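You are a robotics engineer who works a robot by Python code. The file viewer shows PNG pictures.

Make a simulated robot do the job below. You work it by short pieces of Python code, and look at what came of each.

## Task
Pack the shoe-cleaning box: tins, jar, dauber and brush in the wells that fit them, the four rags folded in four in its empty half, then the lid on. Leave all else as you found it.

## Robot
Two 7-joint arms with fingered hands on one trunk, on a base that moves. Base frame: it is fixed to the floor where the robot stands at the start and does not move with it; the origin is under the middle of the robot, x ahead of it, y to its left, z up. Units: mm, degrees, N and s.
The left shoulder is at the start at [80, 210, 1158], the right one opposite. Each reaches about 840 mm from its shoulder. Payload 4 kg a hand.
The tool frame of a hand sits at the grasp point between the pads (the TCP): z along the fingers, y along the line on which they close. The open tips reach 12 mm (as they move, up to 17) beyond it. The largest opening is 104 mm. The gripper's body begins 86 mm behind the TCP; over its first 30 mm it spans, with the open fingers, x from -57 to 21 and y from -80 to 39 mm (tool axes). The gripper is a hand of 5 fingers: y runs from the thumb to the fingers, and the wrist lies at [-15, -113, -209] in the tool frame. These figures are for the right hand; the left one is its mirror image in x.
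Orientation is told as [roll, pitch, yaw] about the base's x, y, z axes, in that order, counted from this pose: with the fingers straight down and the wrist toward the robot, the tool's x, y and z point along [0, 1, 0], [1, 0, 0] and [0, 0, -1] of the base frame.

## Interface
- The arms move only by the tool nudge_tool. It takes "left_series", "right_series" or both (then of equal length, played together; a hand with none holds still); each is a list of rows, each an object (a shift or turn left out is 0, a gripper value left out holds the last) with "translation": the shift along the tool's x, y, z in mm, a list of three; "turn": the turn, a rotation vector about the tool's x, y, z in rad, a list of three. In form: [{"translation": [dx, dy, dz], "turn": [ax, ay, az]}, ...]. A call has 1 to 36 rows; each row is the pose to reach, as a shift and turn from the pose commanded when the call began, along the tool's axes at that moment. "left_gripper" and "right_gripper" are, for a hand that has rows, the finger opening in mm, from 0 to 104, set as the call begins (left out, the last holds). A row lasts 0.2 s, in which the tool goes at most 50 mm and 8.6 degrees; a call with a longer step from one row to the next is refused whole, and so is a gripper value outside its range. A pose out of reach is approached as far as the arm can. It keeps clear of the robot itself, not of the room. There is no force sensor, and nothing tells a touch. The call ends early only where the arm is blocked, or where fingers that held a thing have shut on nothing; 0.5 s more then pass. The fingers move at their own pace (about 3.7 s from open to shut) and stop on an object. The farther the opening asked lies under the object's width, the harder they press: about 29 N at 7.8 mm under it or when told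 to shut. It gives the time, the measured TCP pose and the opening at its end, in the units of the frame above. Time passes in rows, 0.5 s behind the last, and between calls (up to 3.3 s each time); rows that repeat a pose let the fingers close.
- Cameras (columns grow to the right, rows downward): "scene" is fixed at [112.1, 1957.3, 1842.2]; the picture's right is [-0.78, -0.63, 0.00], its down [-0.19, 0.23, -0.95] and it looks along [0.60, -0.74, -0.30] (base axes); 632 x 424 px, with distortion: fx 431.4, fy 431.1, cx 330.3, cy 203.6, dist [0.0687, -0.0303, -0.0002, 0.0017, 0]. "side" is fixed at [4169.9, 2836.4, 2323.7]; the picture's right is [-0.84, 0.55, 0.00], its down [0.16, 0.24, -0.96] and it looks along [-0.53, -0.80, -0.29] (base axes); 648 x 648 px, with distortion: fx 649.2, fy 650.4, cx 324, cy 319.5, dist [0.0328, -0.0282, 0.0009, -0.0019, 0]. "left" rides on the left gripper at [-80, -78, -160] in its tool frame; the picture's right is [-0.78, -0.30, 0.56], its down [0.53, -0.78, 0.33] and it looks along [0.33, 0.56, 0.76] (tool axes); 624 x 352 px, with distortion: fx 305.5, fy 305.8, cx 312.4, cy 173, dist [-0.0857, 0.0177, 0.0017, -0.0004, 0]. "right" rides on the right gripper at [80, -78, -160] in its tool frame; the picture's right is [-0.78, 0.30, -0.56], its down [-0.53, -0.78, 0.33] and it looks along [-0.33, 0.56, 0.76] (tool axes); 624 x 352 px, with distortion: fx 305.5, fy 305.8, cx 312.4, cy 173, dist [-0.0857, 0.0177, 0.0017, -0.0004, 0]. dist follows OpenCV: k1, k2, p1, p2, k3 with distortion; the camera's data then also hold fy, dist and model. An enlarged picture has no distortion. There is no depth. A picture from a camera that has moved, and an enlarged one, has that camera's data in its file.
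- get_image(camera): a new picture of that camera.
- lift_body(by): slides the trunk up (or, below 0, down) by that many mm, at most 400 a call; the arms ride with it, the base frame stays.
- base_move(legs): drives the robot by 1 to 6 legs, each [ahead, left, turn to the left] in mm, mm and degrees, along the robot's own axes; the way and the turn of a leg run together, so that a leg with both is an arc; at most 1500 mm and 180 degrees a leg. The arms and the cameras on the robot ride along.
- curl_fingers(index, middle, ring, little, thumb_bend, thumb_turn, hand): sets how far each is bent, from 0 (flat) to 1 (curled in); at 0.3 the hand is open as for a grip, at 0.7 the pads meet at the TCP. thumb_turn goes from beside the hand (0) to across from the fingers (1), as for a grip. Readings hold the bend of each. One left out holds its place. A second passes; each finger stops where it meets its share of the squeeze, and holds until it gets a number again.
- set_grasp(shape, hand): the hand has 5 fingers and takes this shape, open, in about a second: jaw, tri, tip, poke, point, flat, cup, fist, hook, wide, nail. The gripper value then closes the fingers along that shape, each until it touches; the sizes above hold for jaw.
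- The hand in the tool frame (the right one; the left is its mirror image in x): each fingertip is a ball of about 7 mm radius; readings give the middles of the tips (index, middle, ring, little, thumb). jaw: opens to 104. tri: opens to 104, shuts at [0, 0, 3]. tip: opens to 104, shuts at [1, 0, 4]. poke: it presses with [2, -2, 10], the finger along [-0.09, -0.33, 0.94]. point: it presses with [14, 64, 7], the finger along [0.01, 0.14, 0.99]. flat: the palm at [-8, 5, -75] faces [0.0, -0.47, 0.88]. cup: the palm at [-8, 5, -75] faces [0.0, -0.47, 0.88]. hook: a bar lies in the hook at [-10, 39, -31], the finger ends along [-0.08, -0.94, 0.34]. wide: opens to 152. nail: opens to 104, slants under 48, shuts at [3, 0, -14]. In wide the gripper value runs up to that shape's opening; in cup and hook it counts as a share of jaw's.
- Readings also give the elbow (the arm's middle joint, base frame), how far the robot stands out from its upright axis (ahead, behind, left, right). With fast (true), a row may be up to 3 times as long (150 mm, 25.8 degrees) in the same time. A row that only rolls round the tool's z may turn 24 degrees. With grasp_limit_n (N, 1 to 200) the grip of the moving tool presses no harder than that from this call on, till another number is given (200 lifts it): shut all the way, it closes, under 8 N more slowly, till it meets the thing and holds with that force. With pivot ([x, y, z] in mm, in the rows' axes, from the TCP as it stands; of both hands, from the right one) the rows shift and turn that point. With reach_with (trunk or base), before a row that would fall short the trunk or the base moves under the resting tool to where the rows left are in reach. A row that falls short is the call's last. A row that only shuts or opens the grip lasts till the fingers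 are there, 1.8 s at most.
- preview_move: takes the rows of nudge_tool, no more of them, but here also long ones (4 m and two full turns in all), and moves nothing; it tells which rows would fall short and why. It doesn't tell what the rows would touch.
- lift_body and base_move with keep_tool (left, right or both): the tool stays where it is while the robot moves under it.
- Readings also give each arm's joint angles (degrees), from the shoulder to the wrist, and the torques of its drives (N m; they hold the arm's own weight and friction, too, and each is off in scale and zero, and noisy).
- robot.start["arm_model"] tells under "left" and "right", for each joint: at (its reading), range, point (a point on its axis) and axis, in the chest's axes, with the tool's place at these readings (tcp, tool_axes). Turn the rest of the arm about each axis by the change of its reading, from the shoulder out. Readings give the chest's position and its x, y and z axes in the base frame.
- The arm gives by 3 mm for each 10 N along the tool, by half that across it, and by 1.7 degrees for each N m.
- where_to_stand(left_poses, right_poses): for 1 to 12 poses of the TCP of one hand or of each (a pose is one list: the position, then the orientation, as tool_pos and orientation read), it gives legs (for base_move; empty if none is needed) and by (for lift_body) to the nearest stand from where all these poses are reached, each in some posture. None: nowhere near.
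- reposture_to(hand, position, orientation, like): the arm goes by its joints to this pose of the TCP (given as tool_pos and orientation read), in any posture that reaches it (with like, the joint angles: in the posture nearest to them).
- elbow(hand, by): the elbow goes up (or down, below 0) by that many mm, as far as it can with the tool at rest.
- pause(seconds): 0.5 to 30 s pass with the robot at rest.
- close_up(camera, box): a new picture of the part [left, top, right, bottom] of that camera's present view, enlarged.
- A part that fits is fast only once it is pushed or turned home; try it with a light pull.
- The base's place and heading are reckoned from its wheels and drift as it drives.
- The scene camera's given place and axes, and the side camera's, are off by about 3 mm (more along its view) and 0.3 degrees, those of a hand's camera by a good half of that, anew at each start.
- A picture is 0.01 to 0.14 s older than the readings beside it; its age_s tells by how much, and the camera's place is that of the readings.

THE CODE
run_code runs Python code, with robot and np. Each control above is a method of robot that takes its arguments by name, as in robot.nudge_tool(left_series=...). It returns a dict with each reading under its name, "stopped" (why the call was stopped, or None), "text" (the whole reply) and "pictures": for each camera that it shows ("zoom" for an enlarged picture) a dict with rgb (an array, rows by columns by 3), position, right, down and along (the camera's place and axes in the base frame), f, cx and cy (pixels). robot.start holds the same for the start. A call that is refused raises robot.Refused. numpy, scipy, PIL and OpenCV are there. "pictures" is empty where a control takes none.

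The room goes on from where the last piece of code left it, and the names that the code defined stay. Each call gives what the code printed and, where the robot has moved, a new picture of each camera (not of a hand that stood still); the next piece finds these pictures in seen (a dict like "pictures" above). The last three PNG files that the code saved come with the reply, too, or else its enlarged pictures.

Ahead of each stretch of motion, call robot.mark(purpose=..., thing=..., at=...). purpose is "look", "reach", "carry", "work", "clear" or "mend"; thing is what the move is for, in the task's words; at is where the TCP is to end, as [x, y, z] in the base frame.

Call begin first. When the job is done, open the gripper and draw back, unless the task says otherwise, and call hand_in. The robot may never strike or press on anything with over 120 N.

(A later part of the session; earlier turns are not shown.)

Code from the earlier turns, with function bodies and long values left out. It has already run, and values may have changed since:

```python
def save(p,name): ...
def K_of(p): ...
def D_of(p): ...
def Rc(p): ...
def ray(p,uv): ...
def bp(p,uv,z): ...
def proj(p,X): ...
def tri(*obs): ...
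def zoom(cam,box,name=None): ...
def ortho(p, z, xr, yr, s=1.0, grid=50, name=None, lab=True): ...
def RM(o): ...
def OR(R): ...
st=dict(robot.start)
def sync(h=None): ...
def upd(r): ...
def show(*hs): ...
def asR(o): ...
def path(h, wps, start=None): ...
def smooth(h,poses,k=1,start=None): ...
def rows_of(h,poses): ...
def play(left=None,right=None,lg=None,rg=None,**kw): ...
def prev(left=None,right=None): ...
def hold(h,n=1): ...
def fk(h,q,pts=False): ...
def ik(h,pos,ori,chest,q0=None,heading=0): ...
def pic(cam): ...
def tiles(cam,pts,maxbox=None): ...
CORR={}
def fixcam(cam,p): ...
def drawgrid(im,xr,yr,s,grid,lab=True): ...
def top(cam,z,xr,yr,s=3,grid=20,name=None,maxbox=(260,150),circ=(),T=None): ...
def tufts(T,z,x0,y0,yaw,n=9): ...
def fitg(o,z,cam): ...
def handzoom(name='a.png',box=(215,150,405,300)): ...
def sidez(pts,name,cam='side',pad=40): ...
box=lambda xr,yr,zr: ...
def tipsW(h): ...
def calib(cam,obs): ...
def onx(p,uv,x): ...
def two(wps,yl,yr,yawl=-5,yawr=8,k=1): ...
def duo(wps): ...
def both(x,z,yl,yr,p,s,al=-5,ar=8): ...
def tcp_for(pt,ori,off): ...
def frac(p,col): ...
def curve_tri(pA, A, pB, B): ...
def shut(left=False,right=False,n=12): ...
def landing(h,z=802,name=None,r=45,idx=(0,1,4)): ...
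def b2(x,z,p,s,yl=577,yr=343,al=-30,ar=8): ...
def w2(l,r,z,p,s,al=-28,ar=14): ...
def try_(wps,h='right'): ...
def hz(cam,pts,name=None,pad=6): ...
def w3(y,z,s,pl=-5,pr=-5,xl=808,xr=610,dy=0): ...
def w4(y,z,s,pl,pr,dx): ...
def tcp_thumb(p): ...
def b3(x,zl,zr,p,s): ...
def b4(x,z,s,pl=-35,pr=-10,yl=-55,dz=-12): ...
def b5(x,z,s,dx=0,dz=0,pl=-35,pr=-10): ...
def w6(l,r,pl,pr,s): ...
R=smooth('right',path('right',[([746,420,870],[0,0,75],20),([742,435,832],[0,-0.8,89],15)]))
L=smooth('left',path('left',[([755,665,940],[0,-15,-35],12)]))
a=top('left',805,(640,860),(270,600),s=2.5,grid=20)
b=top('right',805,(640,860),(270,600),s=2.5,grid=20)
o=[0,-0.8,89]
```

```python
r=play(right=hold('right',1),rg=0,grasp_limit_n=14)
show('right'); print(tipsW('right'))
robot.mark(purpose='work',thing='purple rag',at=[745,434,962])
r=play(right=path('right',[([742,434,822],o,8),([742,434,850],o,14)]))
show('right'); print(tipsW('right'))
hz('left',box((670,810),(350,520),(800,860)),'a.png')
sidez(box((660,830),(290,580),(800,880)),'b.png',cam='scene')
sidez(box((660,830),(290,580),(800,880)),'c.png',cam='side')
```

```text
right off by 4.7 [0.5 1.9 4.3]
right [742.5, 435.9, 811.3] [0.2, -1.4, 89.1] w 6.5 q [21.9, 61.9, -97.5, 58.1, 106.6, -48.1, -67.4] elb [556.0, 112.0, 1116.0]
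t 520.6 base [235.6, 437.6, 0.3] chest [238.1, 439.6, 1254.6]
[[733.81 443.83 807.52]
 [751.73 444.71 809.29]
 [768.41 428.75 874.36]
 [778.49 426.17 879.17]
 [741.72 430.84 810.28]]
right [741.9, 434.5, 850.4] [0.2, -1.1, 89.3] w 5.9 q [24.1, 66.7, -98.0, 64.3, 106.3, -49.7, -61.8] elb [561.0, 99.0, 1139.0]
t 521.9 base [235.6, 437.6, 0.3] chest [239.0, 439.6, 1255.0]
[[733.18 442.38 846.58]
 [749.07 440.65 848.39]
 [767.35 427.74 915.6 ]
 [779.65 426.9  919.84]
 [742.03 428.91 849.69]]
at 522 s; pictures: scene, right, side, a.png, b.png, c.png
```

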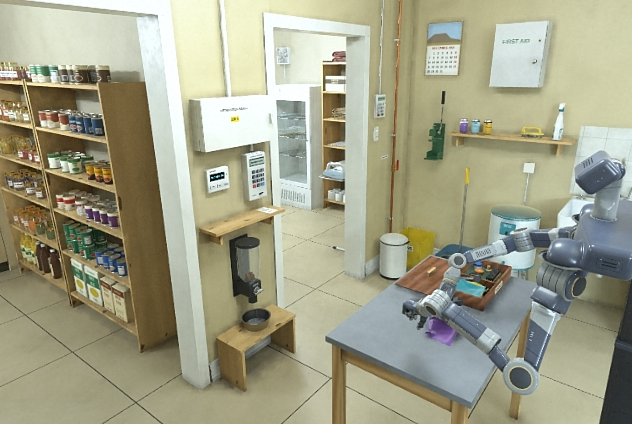

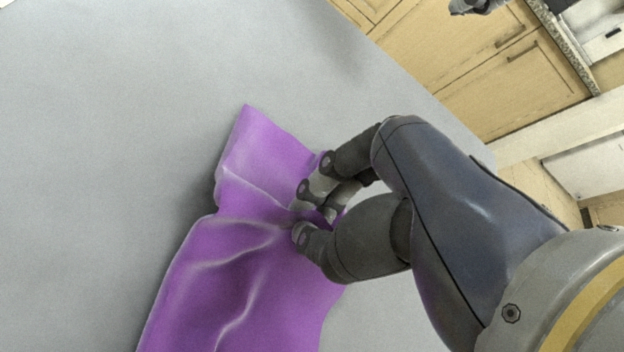

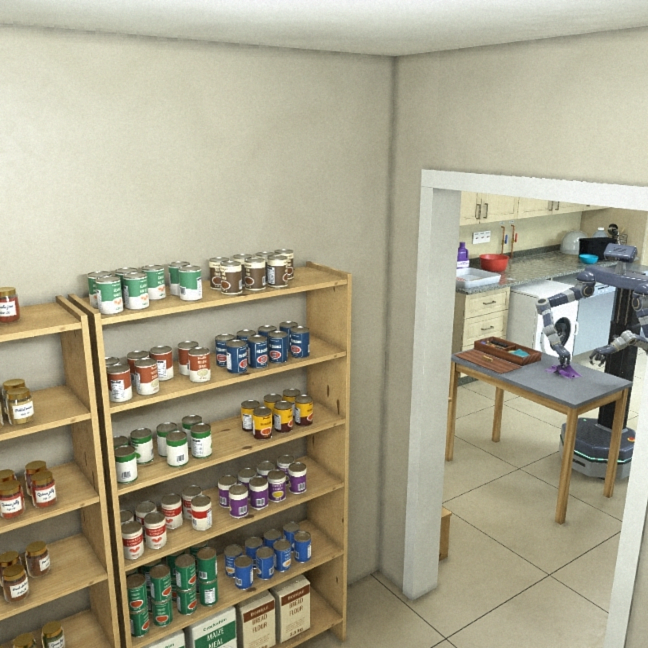

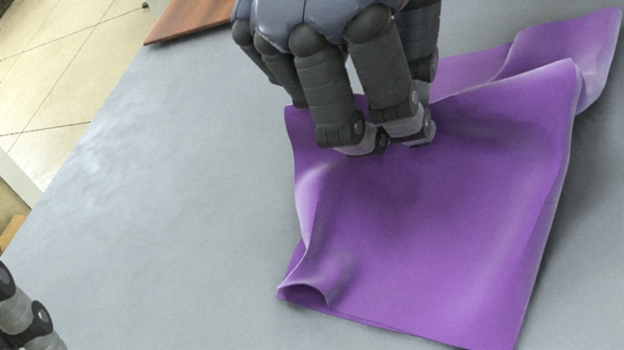

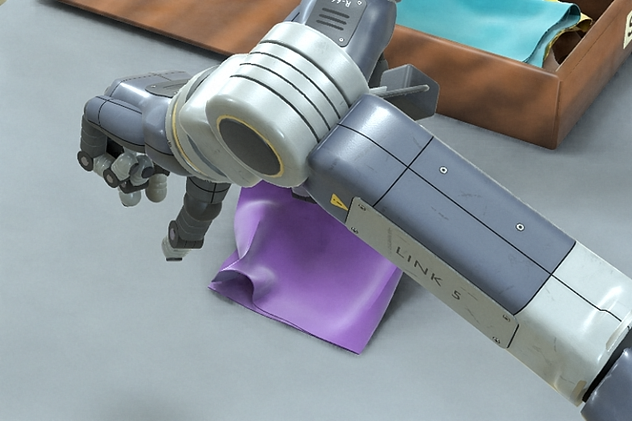

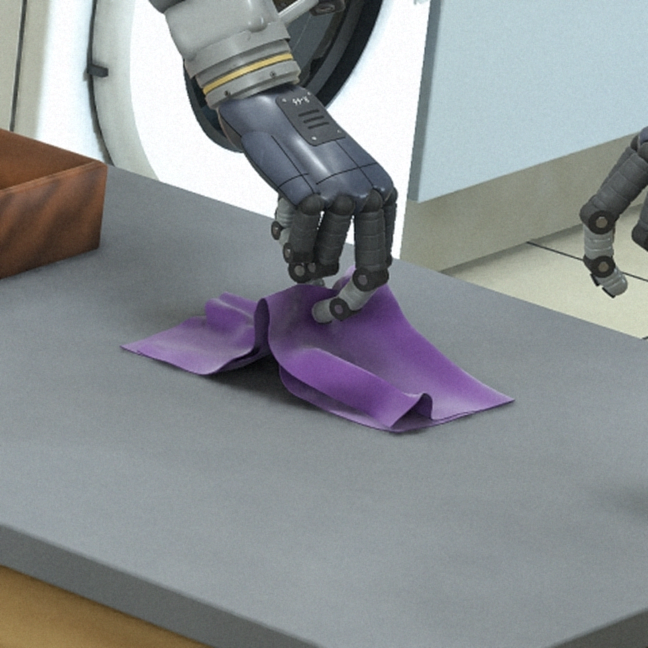

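```python
r=play(right=path('right',[([743,432,900],o,17),([745,428,962],o,21)]))
show('right'); print(tipsW('right'))
hz('left',box((660,830),(380,480),(810,970)),'a.png')
sidez(box((660,830),(330,530),(800,990)),'b.png',cam='scene')
sidez(box((660,830),(330,530),(800,990)),'c.png',cam='side')
```

```text
right [744.5, 428.4, 962.0] [0.2, -1.1, 89.2] w 5.9 q [27.6, 79.1, -93.6, 74.2, 109.7, -56.9, -51.9] elb [569.0, 76.0, 1200.0]
t 523.6 base [235.6, 437.6, 0.3] chest [238.9, 439.6, 1255.5]
[[ 735.8   436.3   958.18]
 [ 751.68  434.54  959.99]
 [ 769.94  421.59 1027.2 ]
 [ 782.24  420.74 1031.44]
 [ 744.62  422.81  961.29]]
at 524 s; pictures: scene, right, side, a.png, b.png, c.png
```

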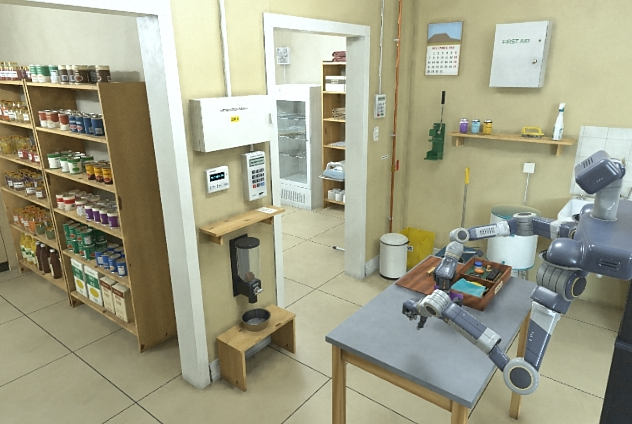

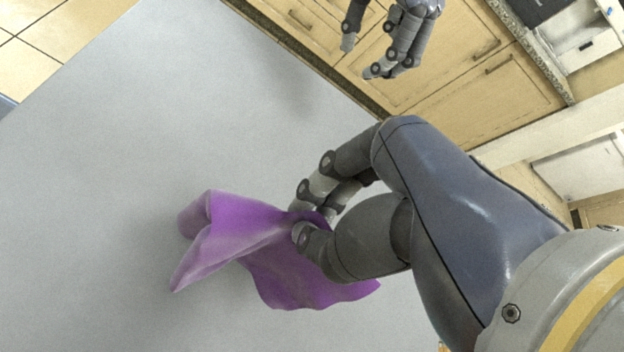

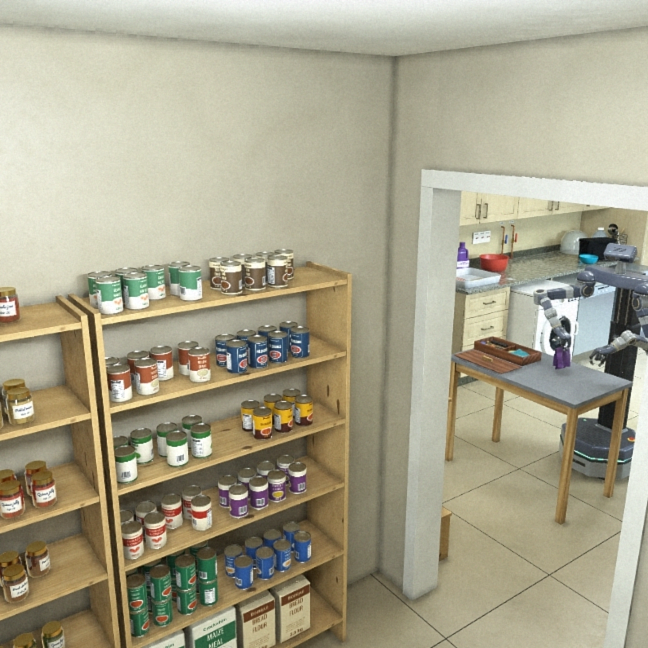

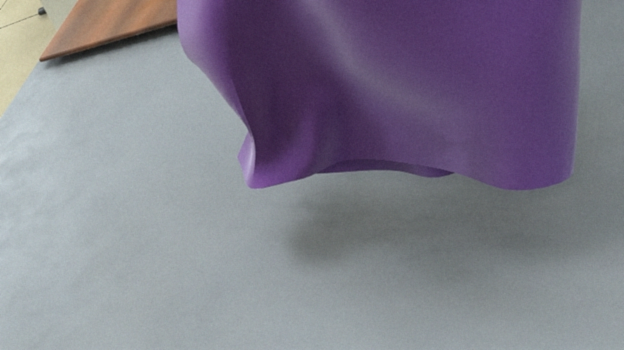

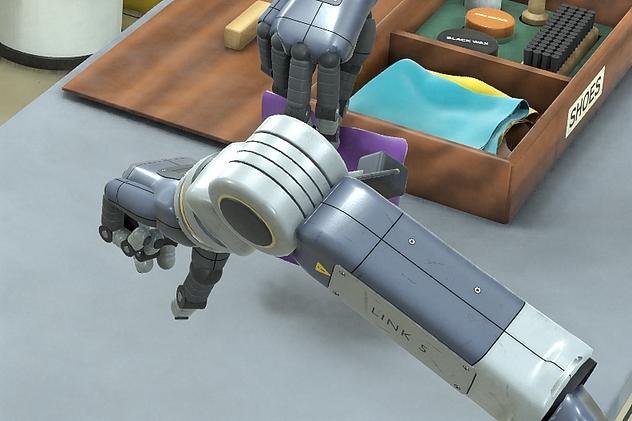

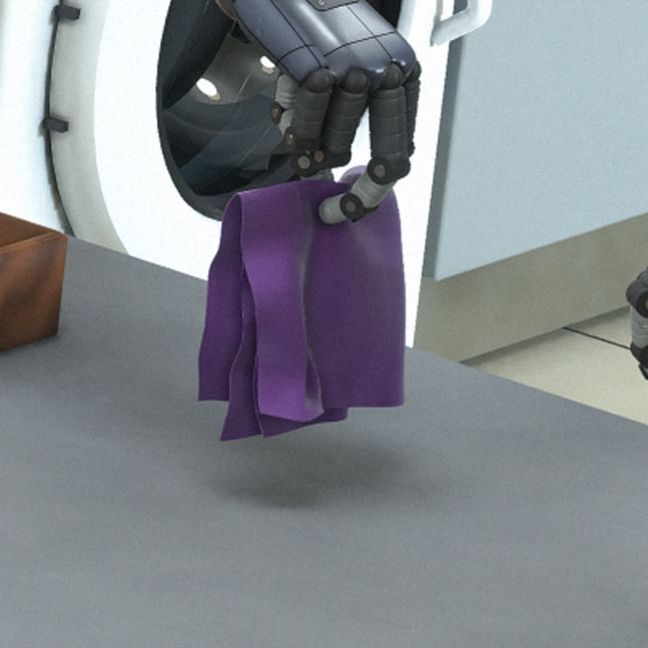

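```python
P=try_([([762,290,950],[-4,-3,92],35),([766,200,938],[-8,-5,92],25),([767,130,915],[-10,-7,92],20),([767,87,891],[-11,-8,92],17),([767,63,873],[-12,-8,92],12)])
robot.mark(purpose='carry',thing='purple rag',at=[766,55,854])
r=play(right=P)
show('right')
sidez(box((660,890),(-10,220),(800,900)),'b.png',cam='scene')
sidez(box((660,890),(-10,220),(800,900)),'c.png',cam='side')
top('right',850,(650,900),(-20,230),s=3,grid=20,name='a.png')
```

```text
18 every row is in reach
right fingertips at the last pose, as now bent (base frame): [[759.0, 71.0, 867.0], [775.0, 71.0, 872.0], [779.0, 49.0, 938.0], [790.0, 47.0, 945.0], [768.0, 59.0, 869.0]]
right [767.4, 63.0, 870.2] [-11.9, -8.2, 92.3] w 5.9 q [54.7, 67.2, -85.1, 34.8, 119.1, -84.3, -123.1] elb [461.0, -7.0, 1138.0]
t 529.1 base [235.6, 437.6, 0.3] chest [238.8, 438.4, 1255.5]
at 529 s; pictures: scene, right, side, b.png, c.png, a.png
```

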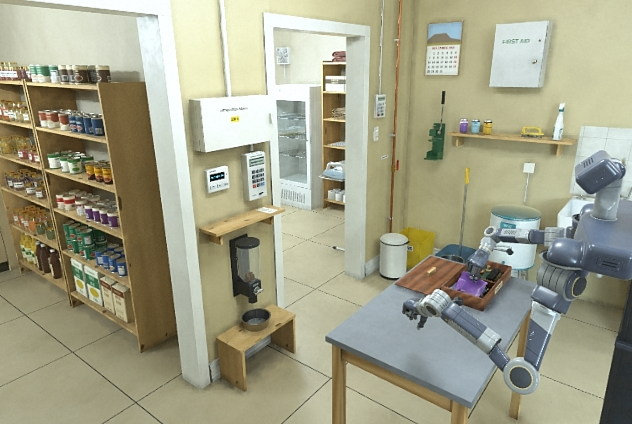

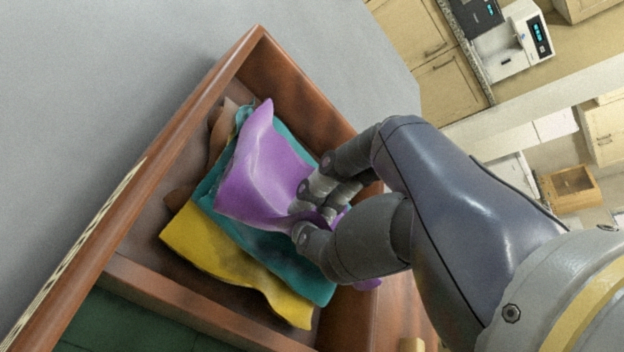

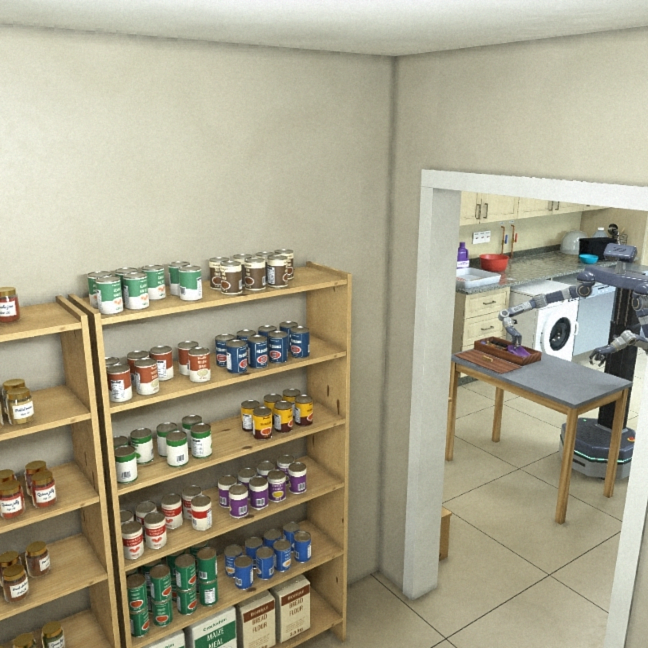

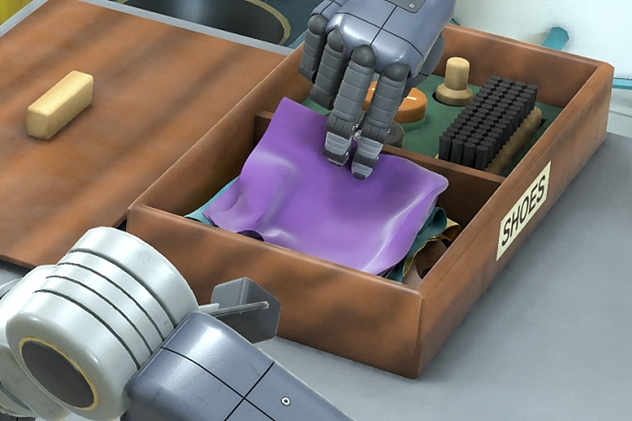

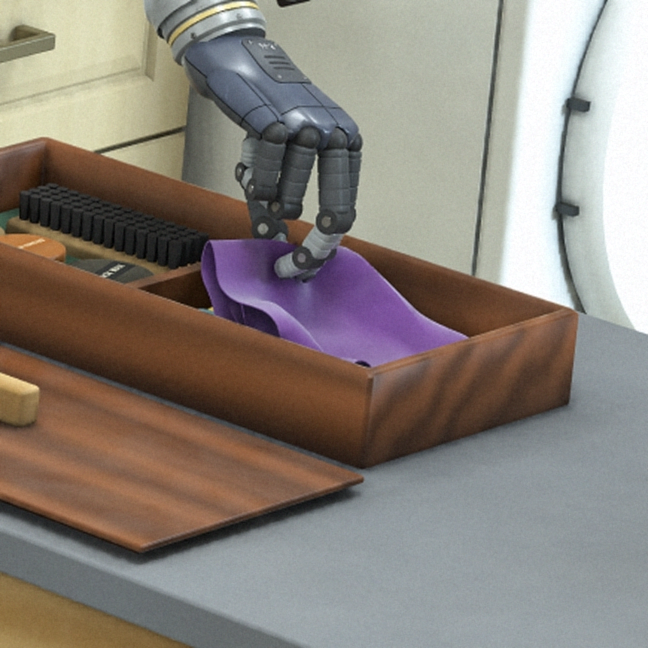

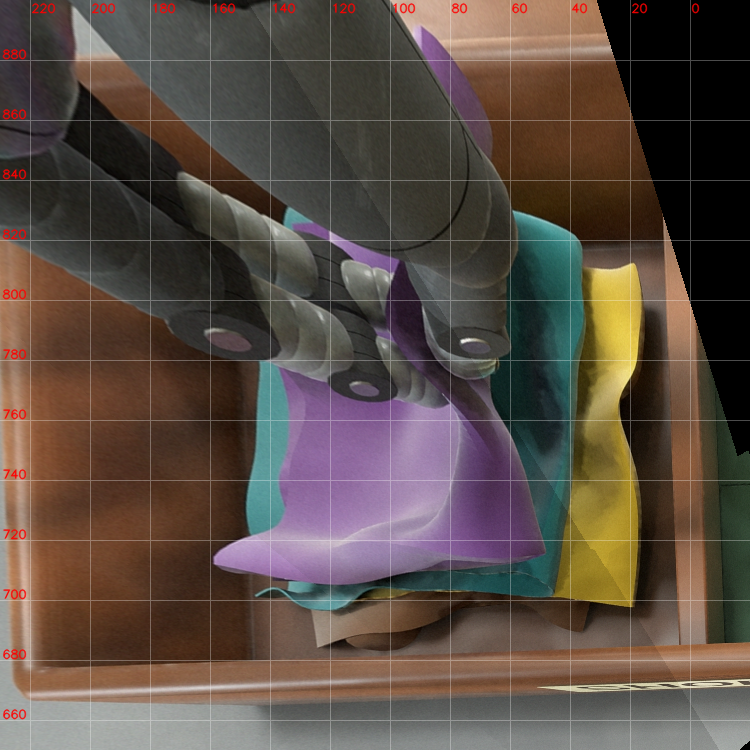

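```python
r=play(right=path('right',[([766,57,861],[-12,-8,92],8),([766,53,851],[-12,-8,92],6)]))
show('right')
sidez(box((660,890),(-10,220),(800,900)),'b.png',cam='scene')
sidez(box((660,890),(-10,220),(800,900)),'c.png',cam='side')
top('right',845,(650,900),(-20,230),s=3,grid=20,name='a.png')
```

```text
right [766.1, 52.9, 848.3] [-11.8, -8.2, 92.3] w 5.9 q [52.0, 65.7, -84.1, 27.5, 118.7, -85.4, -128.1] elb [470.0, 3.0, 1130.0]
t 530.4 base [235.6, 437.6, 0.3] chest [238.9, 438.4, 1255.5]
at 530 s; pictures: scene, right, side, b.png, c.png, a.png
```

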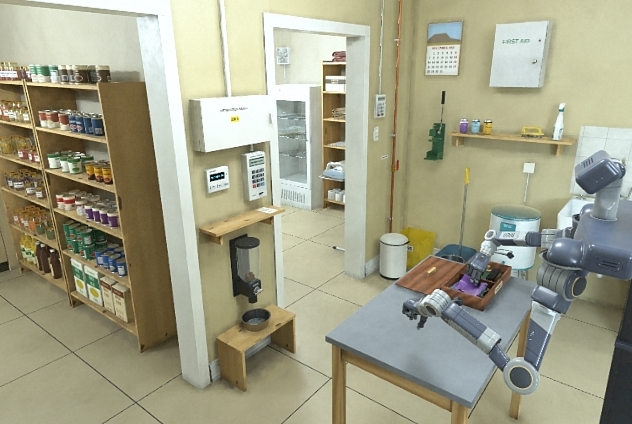

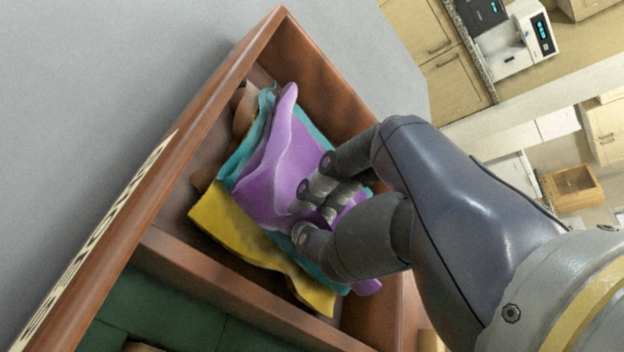

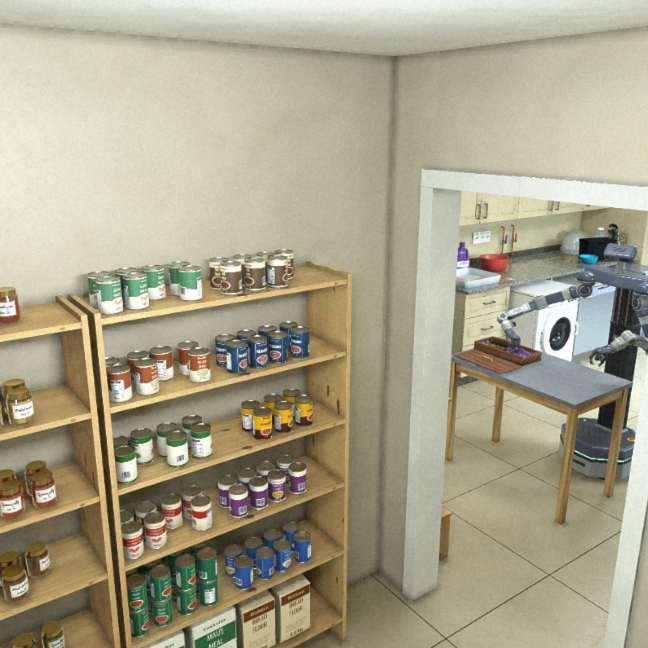

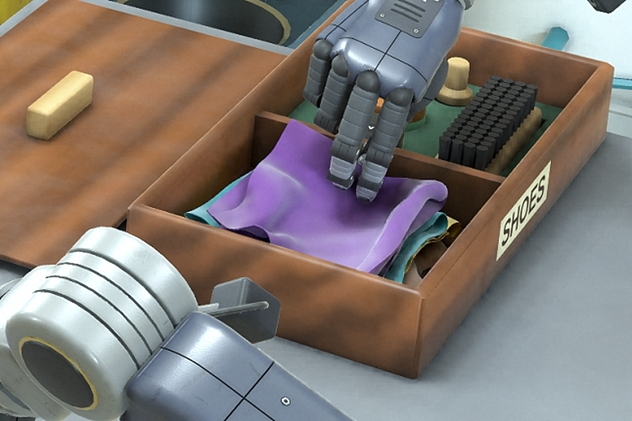

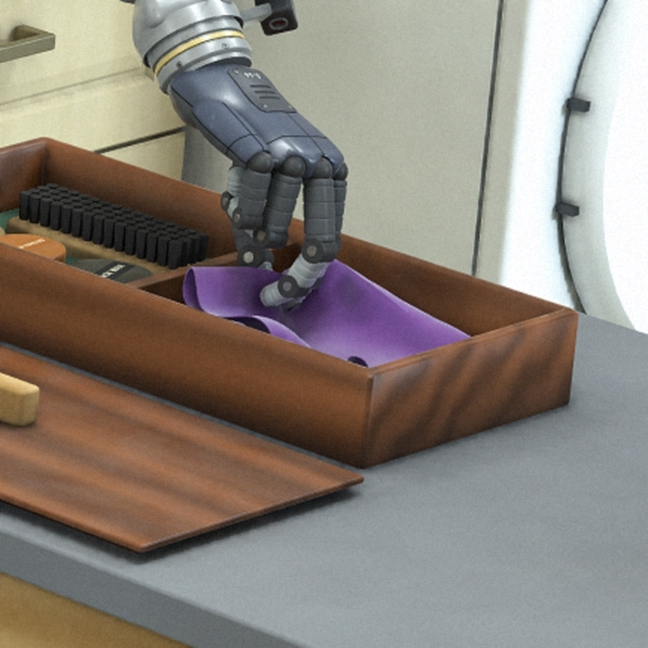

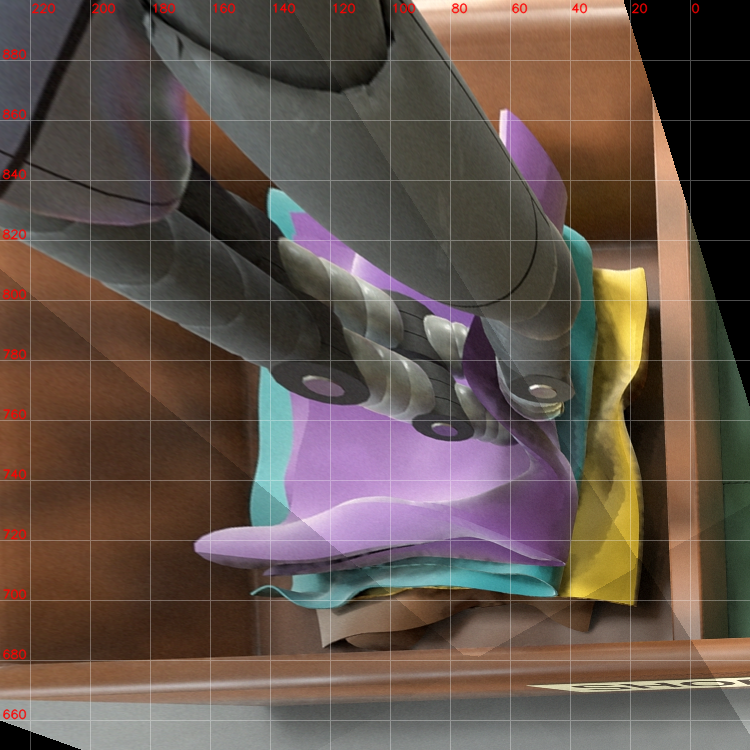

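```python
robot.mark(purpose='clear',thing='purple rag',at=[765,85,930])
r=play(right=hold('right',1),rg=24)
r=play(right=smooth('right',path('right',[([765,56,884],[-12,-8,92],12),([765,80,930],[-10,-5,70],20)])))
show('right')
sidez(box((660,890),(-10,220),(800,900)),'b.png',cam='scene')
sidez(box((660,890),(-10,220),(800,900)),'c.png',cam='side')
top('right',845,(650,900),(-20,230),s=3,grid=20,name='a.png')
```

```text
right [765.3, 80.9, 928.1] [-9.9, -5.2, 70.1] w 25.1 q [69.3, 71.4, -89.7, 65.9, 114.1, -64.8, -87.3] elb [399.0, -43.0, 1159.0]
t 533.9 base [235.6, 437.6, 0.3] chest [238.4, 438.6, 1254.4]
at 534 s; pictures: scene, right, side, b.png, c.png, a.png
```

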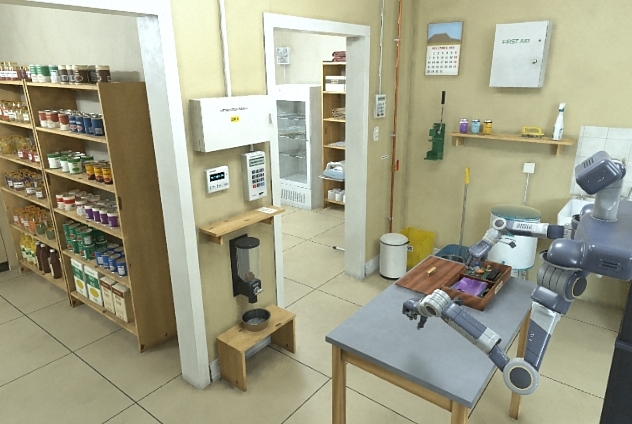

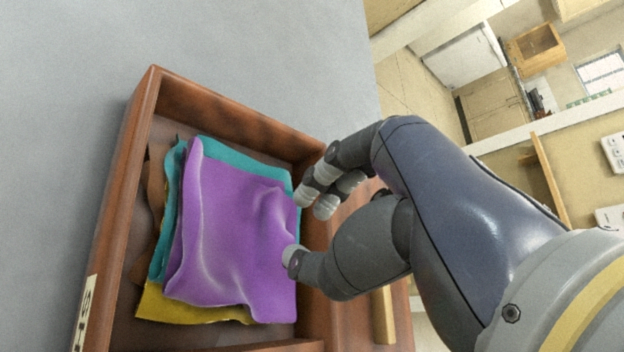

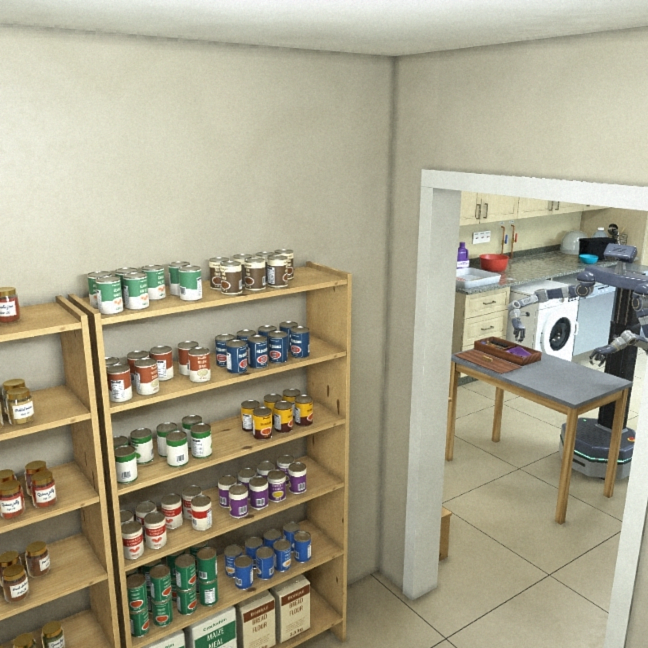

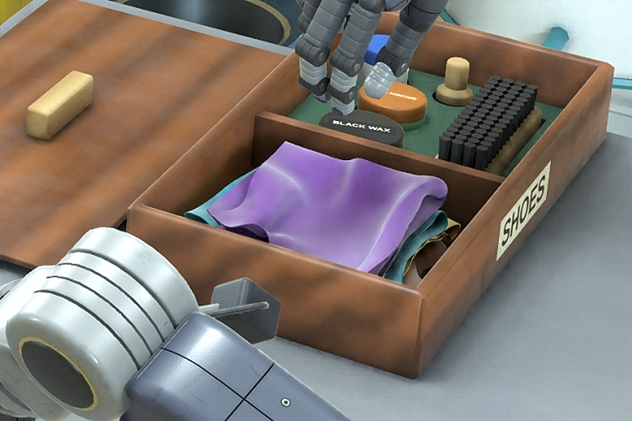

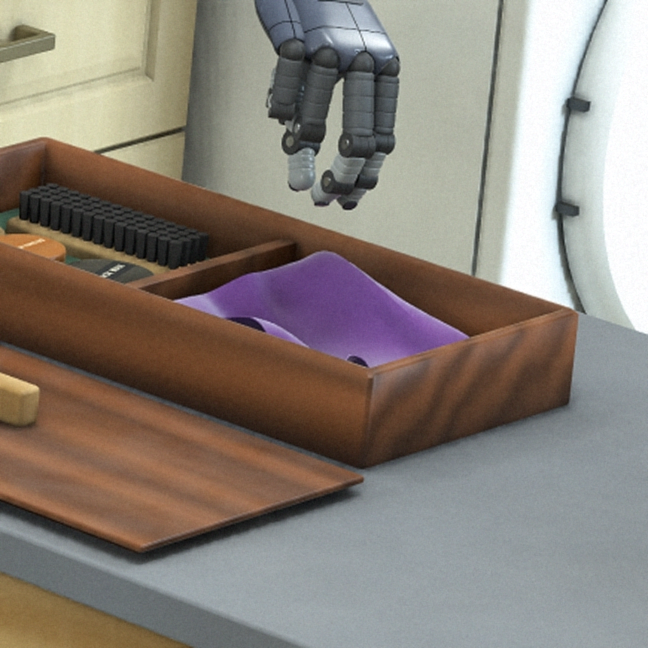

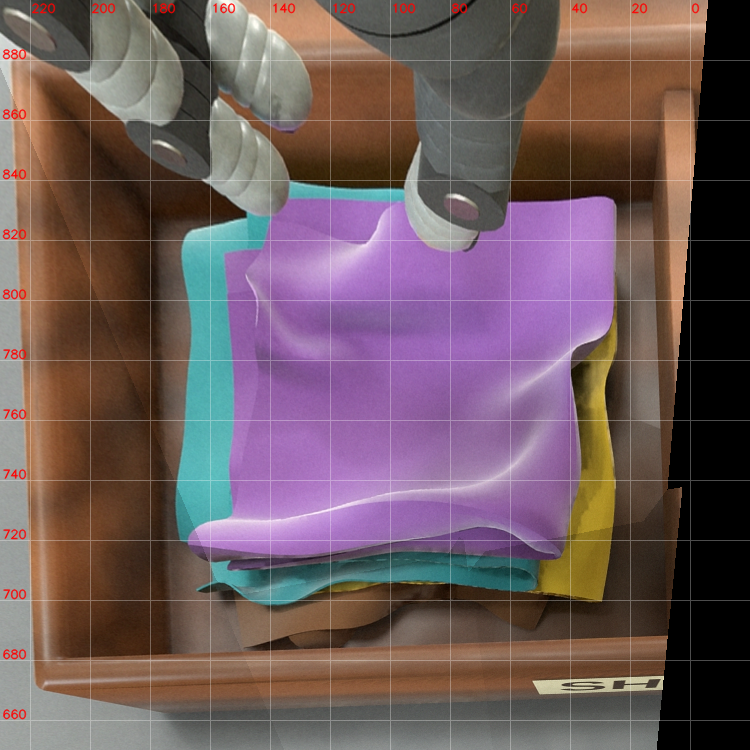

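```python
A=sidez(box((1080,1130),(190,240),(795,825)),'a.png',cam='side')
B=sidez(box((880,940),(180,240),(795,860)),'b.png',cam='side')
C=sidez(box((985,1045),(-40,60),(810,840)),'c.png',cam='side')
print(A['f'],B['f'],C['f'])
```

```text
10268.2 10268.2 10268.2
at 534 s; pictures: a.png, b.png, c.png
```

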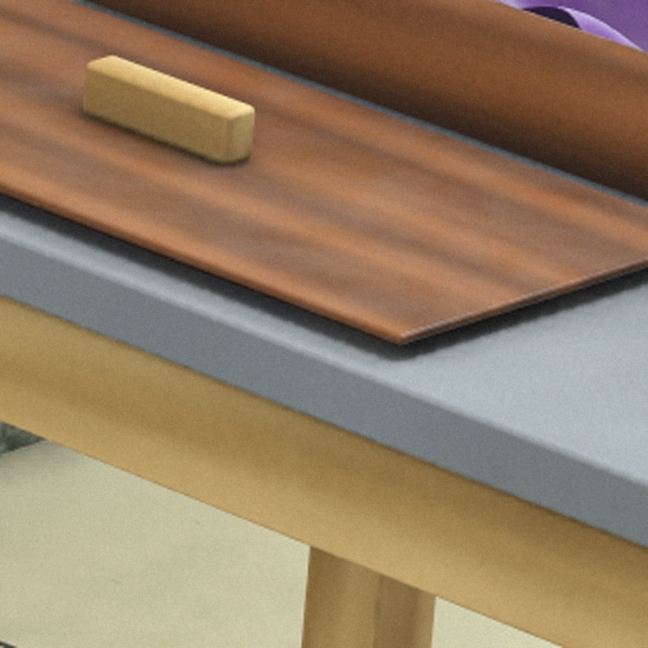

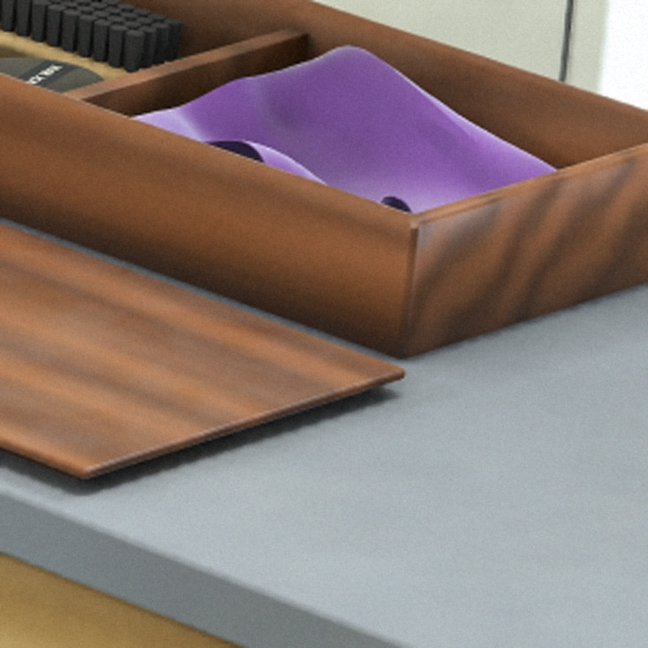

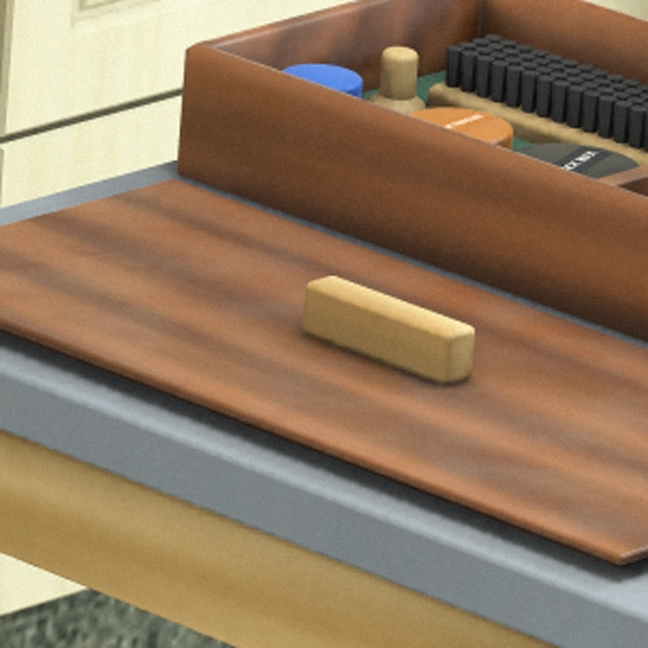

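```python
D=sidez(box((890,1130),(150,240),(795,825)),'a.png',cam='scene')
E=sidez(box((985,1045),(-40,60),(810,840)),'b.png',cam='scene')
F=sidez(box((880,1130),(-230,-150),(800,860)),'c.png',cam='scene')
```

```text
at 534 s; pictures: a.png, b.png, c.png
```

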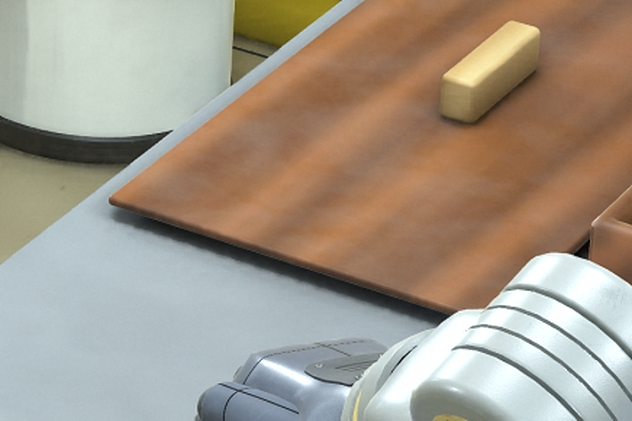

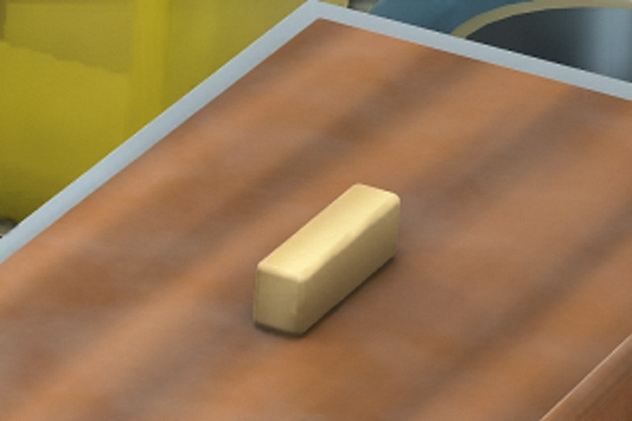

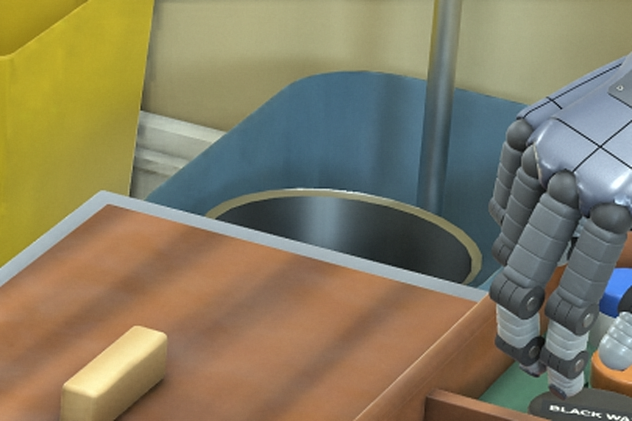

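```python
print('far+y corner top',tri((A,(402,335)),(D,(108,199))))
print('far+y corner bot',tri((A,(402,345)),(D,(109,206))))
print('knob top +y far',tri((C,(452,335)),(E,(256,264))))
print('knob top +y near',tri((C,(476,325)),(E,(302,277))))
print('knob top -y far',tri((C,(307,282)),(E,(357,182))))
print('knob top -y near',tri((C,(333,274)),(E,(401,195))))
print('knob bot +y far',tri((C,(450,386)),(E,(253,325))))
print('knob bot +y near',tri((C,(473,376)),(E,(300,337))))
for z in (812,815): 
    print(z,bp(B,(405,372),z),bp(A,(402,335),z),bp(E,(320,17),z),bp(C,(176,179),z))
print(tri((B,(415,214)),(D,(591,221))))
print(robot.where_to_stand(right_poses=[[1015,9,828,0,0,2],[1015,9,900,0,0,2],[776,-8,900,0,0,2],[776,-8,870,0,0,2]])['text'])
print({k:v for k,v in st.items() if 'stand' in k or 'out' in k or 'ext' in k})
print(list(st.keys()))
```

```text
far+y corner top (array([1093.2,  245.7,  812.3]), [4.0, 4.0])
far+y corner bot (array([1092.7,  245.5,  808.3]), [3.6, 3.6])
knob top +y far (array([1007.6,   73.8,  837.6]), [3.1, 3.1])
knob top +y near (array([991.2,  72.3, 837.8]), [3.6, 3.6])
knob top -y far (array([1009.9,   -5.4,  837.8]), [3.2, 3.2])
knob top -y near (array([993.6,  -6. , 837.8]), [3.4, 3.4])
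knob bot +y far (array([1006.9,   74.2,  815. ]), [2.9, 2.9])
knob bot +y near (array([990.5,  72. , 815.2]), [3.2, 3.2])
812 [890.92 234.37 812.  ] [1085.48  237.11  812.  ] [1105.33 -168.99  812.  ] [ 896.4  -189.55  812.  ]
815 [897.42 239.53 815.  ] [1091.6   242.26  815.  ] [1102.44 -162.8   815.  ] [ 902.89 -183.55  815.  ]
(array([863.6, 212.4, 864.9]), [4.3, 4.3])
legs: [[150.0, -75.0, 0.0]]
by: -100.0
{'text': "time_s: 533.9\nleft_tool_pos: [754.7, 664.3, 939.5]\nleft_orientation: [0.2, -14.8, -35.3]\nleft_width: 30.8\nleft_shape: tri\nleft_bend: [0.58, 0.58, 0.95, 0.96, 0.58, 1.0]\nleft_fingertips: [[-8.9, 21.9, 4.6], [8.8, 23.2, 4.2], [25.3, -7.4, -56.2], [36.4, -7.7, -61.2], [-0.2, -22.5, 3.0]]\nleft_joint angles: [67.7, 30.7, -62.8, 98.0, 56.8, -66.2, -34.0]\nleft_joint torques: [-0.49, 7.4, 1.78, 4.61, 0.57, 0.89, 0.04]\nleft_elbow: [353.0, 791.0, 992.0]\nright_tool_pos: [765.3, 80.9, 928.1]\nright_orientation: [-9.9, -5.2, 70.1]\nright_width: 25.1\nright_shape: tri\nright_bend: [0.6, 0.61, 0.95, 0.96, 0.6, 1.0]\nright_fingertips: [[8.3, 19.5, 4.0], [-9.0, 19.5, 4.1], [-24.8, -6.2, -54.8], [-36.5, -7.7, -61.7], [0.3, -19.6, 3.3]]\nright_joint angles: [69.3, 71.4, -89.7, 65.9, 114.1, -64.8, -87.3]\nright_joint torques: [-0.29, 12.96, 5.54, 1.52, 0.87, 0.16, 0.0]\nright_elbow: [399.0, -43.0, 1159.0]\nright joints allow a turn about the tool's z of: [40.0, -100.0]\ntrunk travel left (down, up): [-630.0, 210.0]\nrobot x, y, heading: [235.6, 437.6, 0.3]\nstands out: [580.0, 270.0, 410.0, 550.0]\nchest position: [238.4, 438.6, 1254.4]\nchest axes: [[1.0, 0.0041, -0.0021], [-0.0041, 1.0, 0.0003], [0.0021, -0.0003, 1.0]]", 'stands out': [580.0, 270.0, 410.0, 550.0], "right joints allow a turn about the tool's z of": [40.0, -100.0], "left joints allow a turn about the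 tool's z of": [160.0, -120.0]}
['stopped', 'text', 'time_s', 'left_tool_pos', 'left_orientation', 'left_width', 'left_shape', 'left_bend', 'left_fingertips', 'left_joint angles', 'left_joint torques', 'left_elbow', 'right_tool_pos', 'right_orientation', 'right_width', 'right_shape', 'right_bend', 'right_fingertips', 'right_joint angles', 'right_joint torques', 'right_elbow', 'trunk travel left (down, up)', 'robot x, y, heading', 'stands out', 'chest position', 'chest axes', 'pictures', 'arm_model', "right joints allow a turn about the tool's z of", "left joints allow a turn about the tool's z of", 'stopped in row 3 (right hand)']
at 534 s; pictures: scene, side
```

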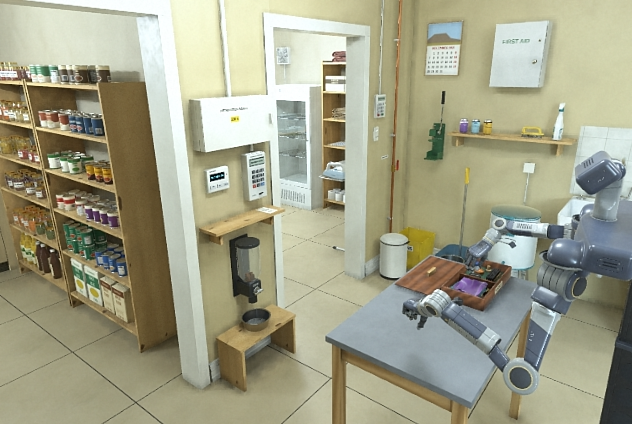

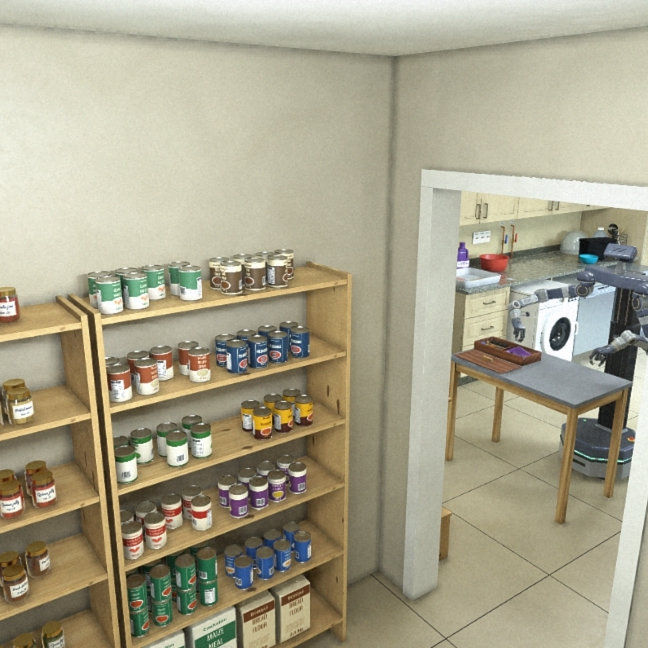

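```python
pl=pic('left'); pr=pic('right')
print(pl['position'],pr['position'])
G=hz('left',box((860,1110),(180,260),(800,860)),'a.png')
H=hz('right',box((980,1020),(-10,80),(810,840)),'b.png')
I=top('right',857.5,(640,920),(-40,240),s=3,grid=20,name='c.png')
```

```text
[ 614.   665.2 1073.6] [ 635.2   32.3 1065.5]
at 534 s; pictures: a.png, b.png, c.png
```

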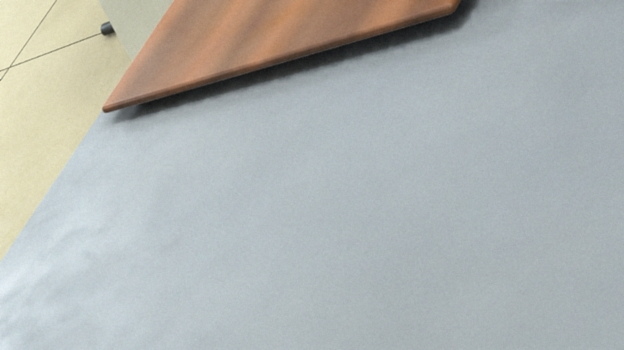

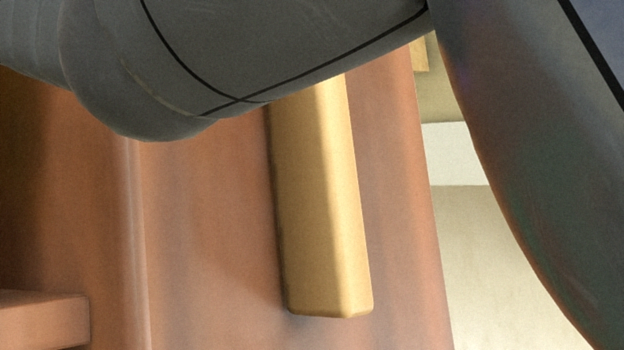

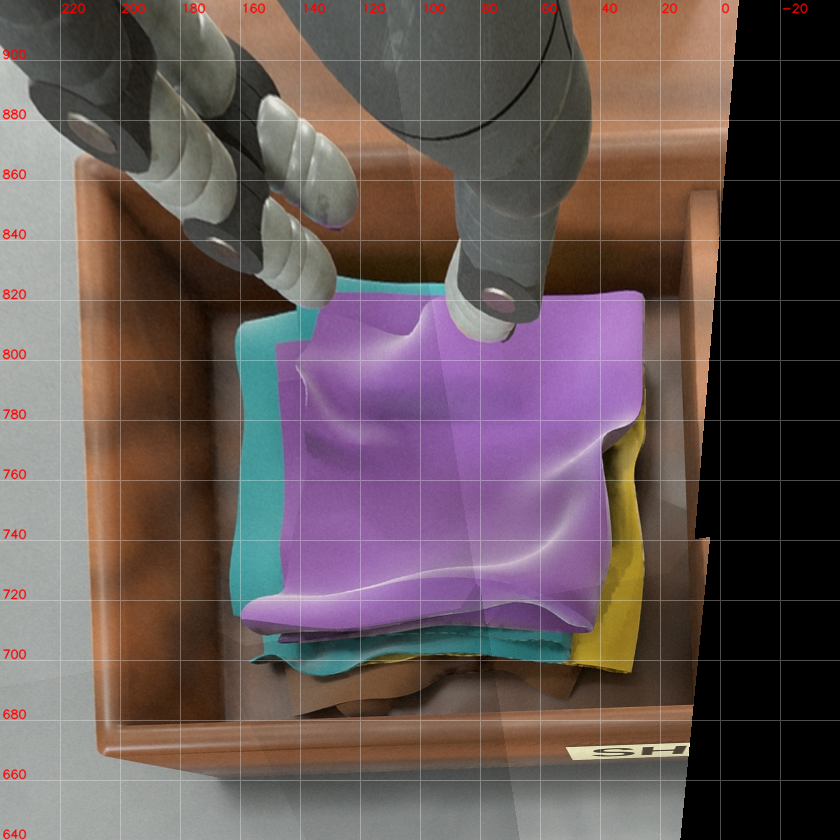

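```python
for z in (810,812,815):
    print(z,bp(G,(103,107),z).round(1),bp(G,(457,6),z).round(1), 'knob -y near bottom',bp(H,(286,313),z).round(1))
for z in (833,836,838): print(z,bp(H,(346,318),z).round(1),bp(H,(375,311),z).round(1),bp(H,(345,75),z).round(1))
print(CORR)
```

```text
810 [1098.4  238.9  810. ] [894.7 234.9 810. ] knob -y near bottom [1001.4   -5.2  810. ]
812 [1094.7  242.1  812. ] [892.6 238.2 812. ] knob -y near bottom [998.5  -5.  812. ]
815 [1089.2  247.   815. ] [889.4 243.1 815. ] knob -y near bottom [994.2  -4.5 815. ]
833 [1000.6   -5.3  833. ] [1018.1   -4.5  833. ] [1015.6   67.3  833. ]
836 [995.9  -4.8 836. ] [1013.1   -4.   836. ] [1010.7   66.8  836. ]
838 [992.7  -4.5 838. ] [1009.8   -3.7  838. ] [1007.4   66.5  838. ]
{'_': (array([[ 1.,  0.,  0.],
       [-0.,  1.,  0.],
       [-0., -0.,  1.]]), array([-11.68,  11.9 ,   5.39])), 'side': (array([[ 1.,  0.,  0.],
       [-0.,  1.,  0.],
       [-0., -0.,  1.]]), array([-11.68,  11.9 ,   5.39]))}
at 534 s; pictures: none, as the robot has not moved
```

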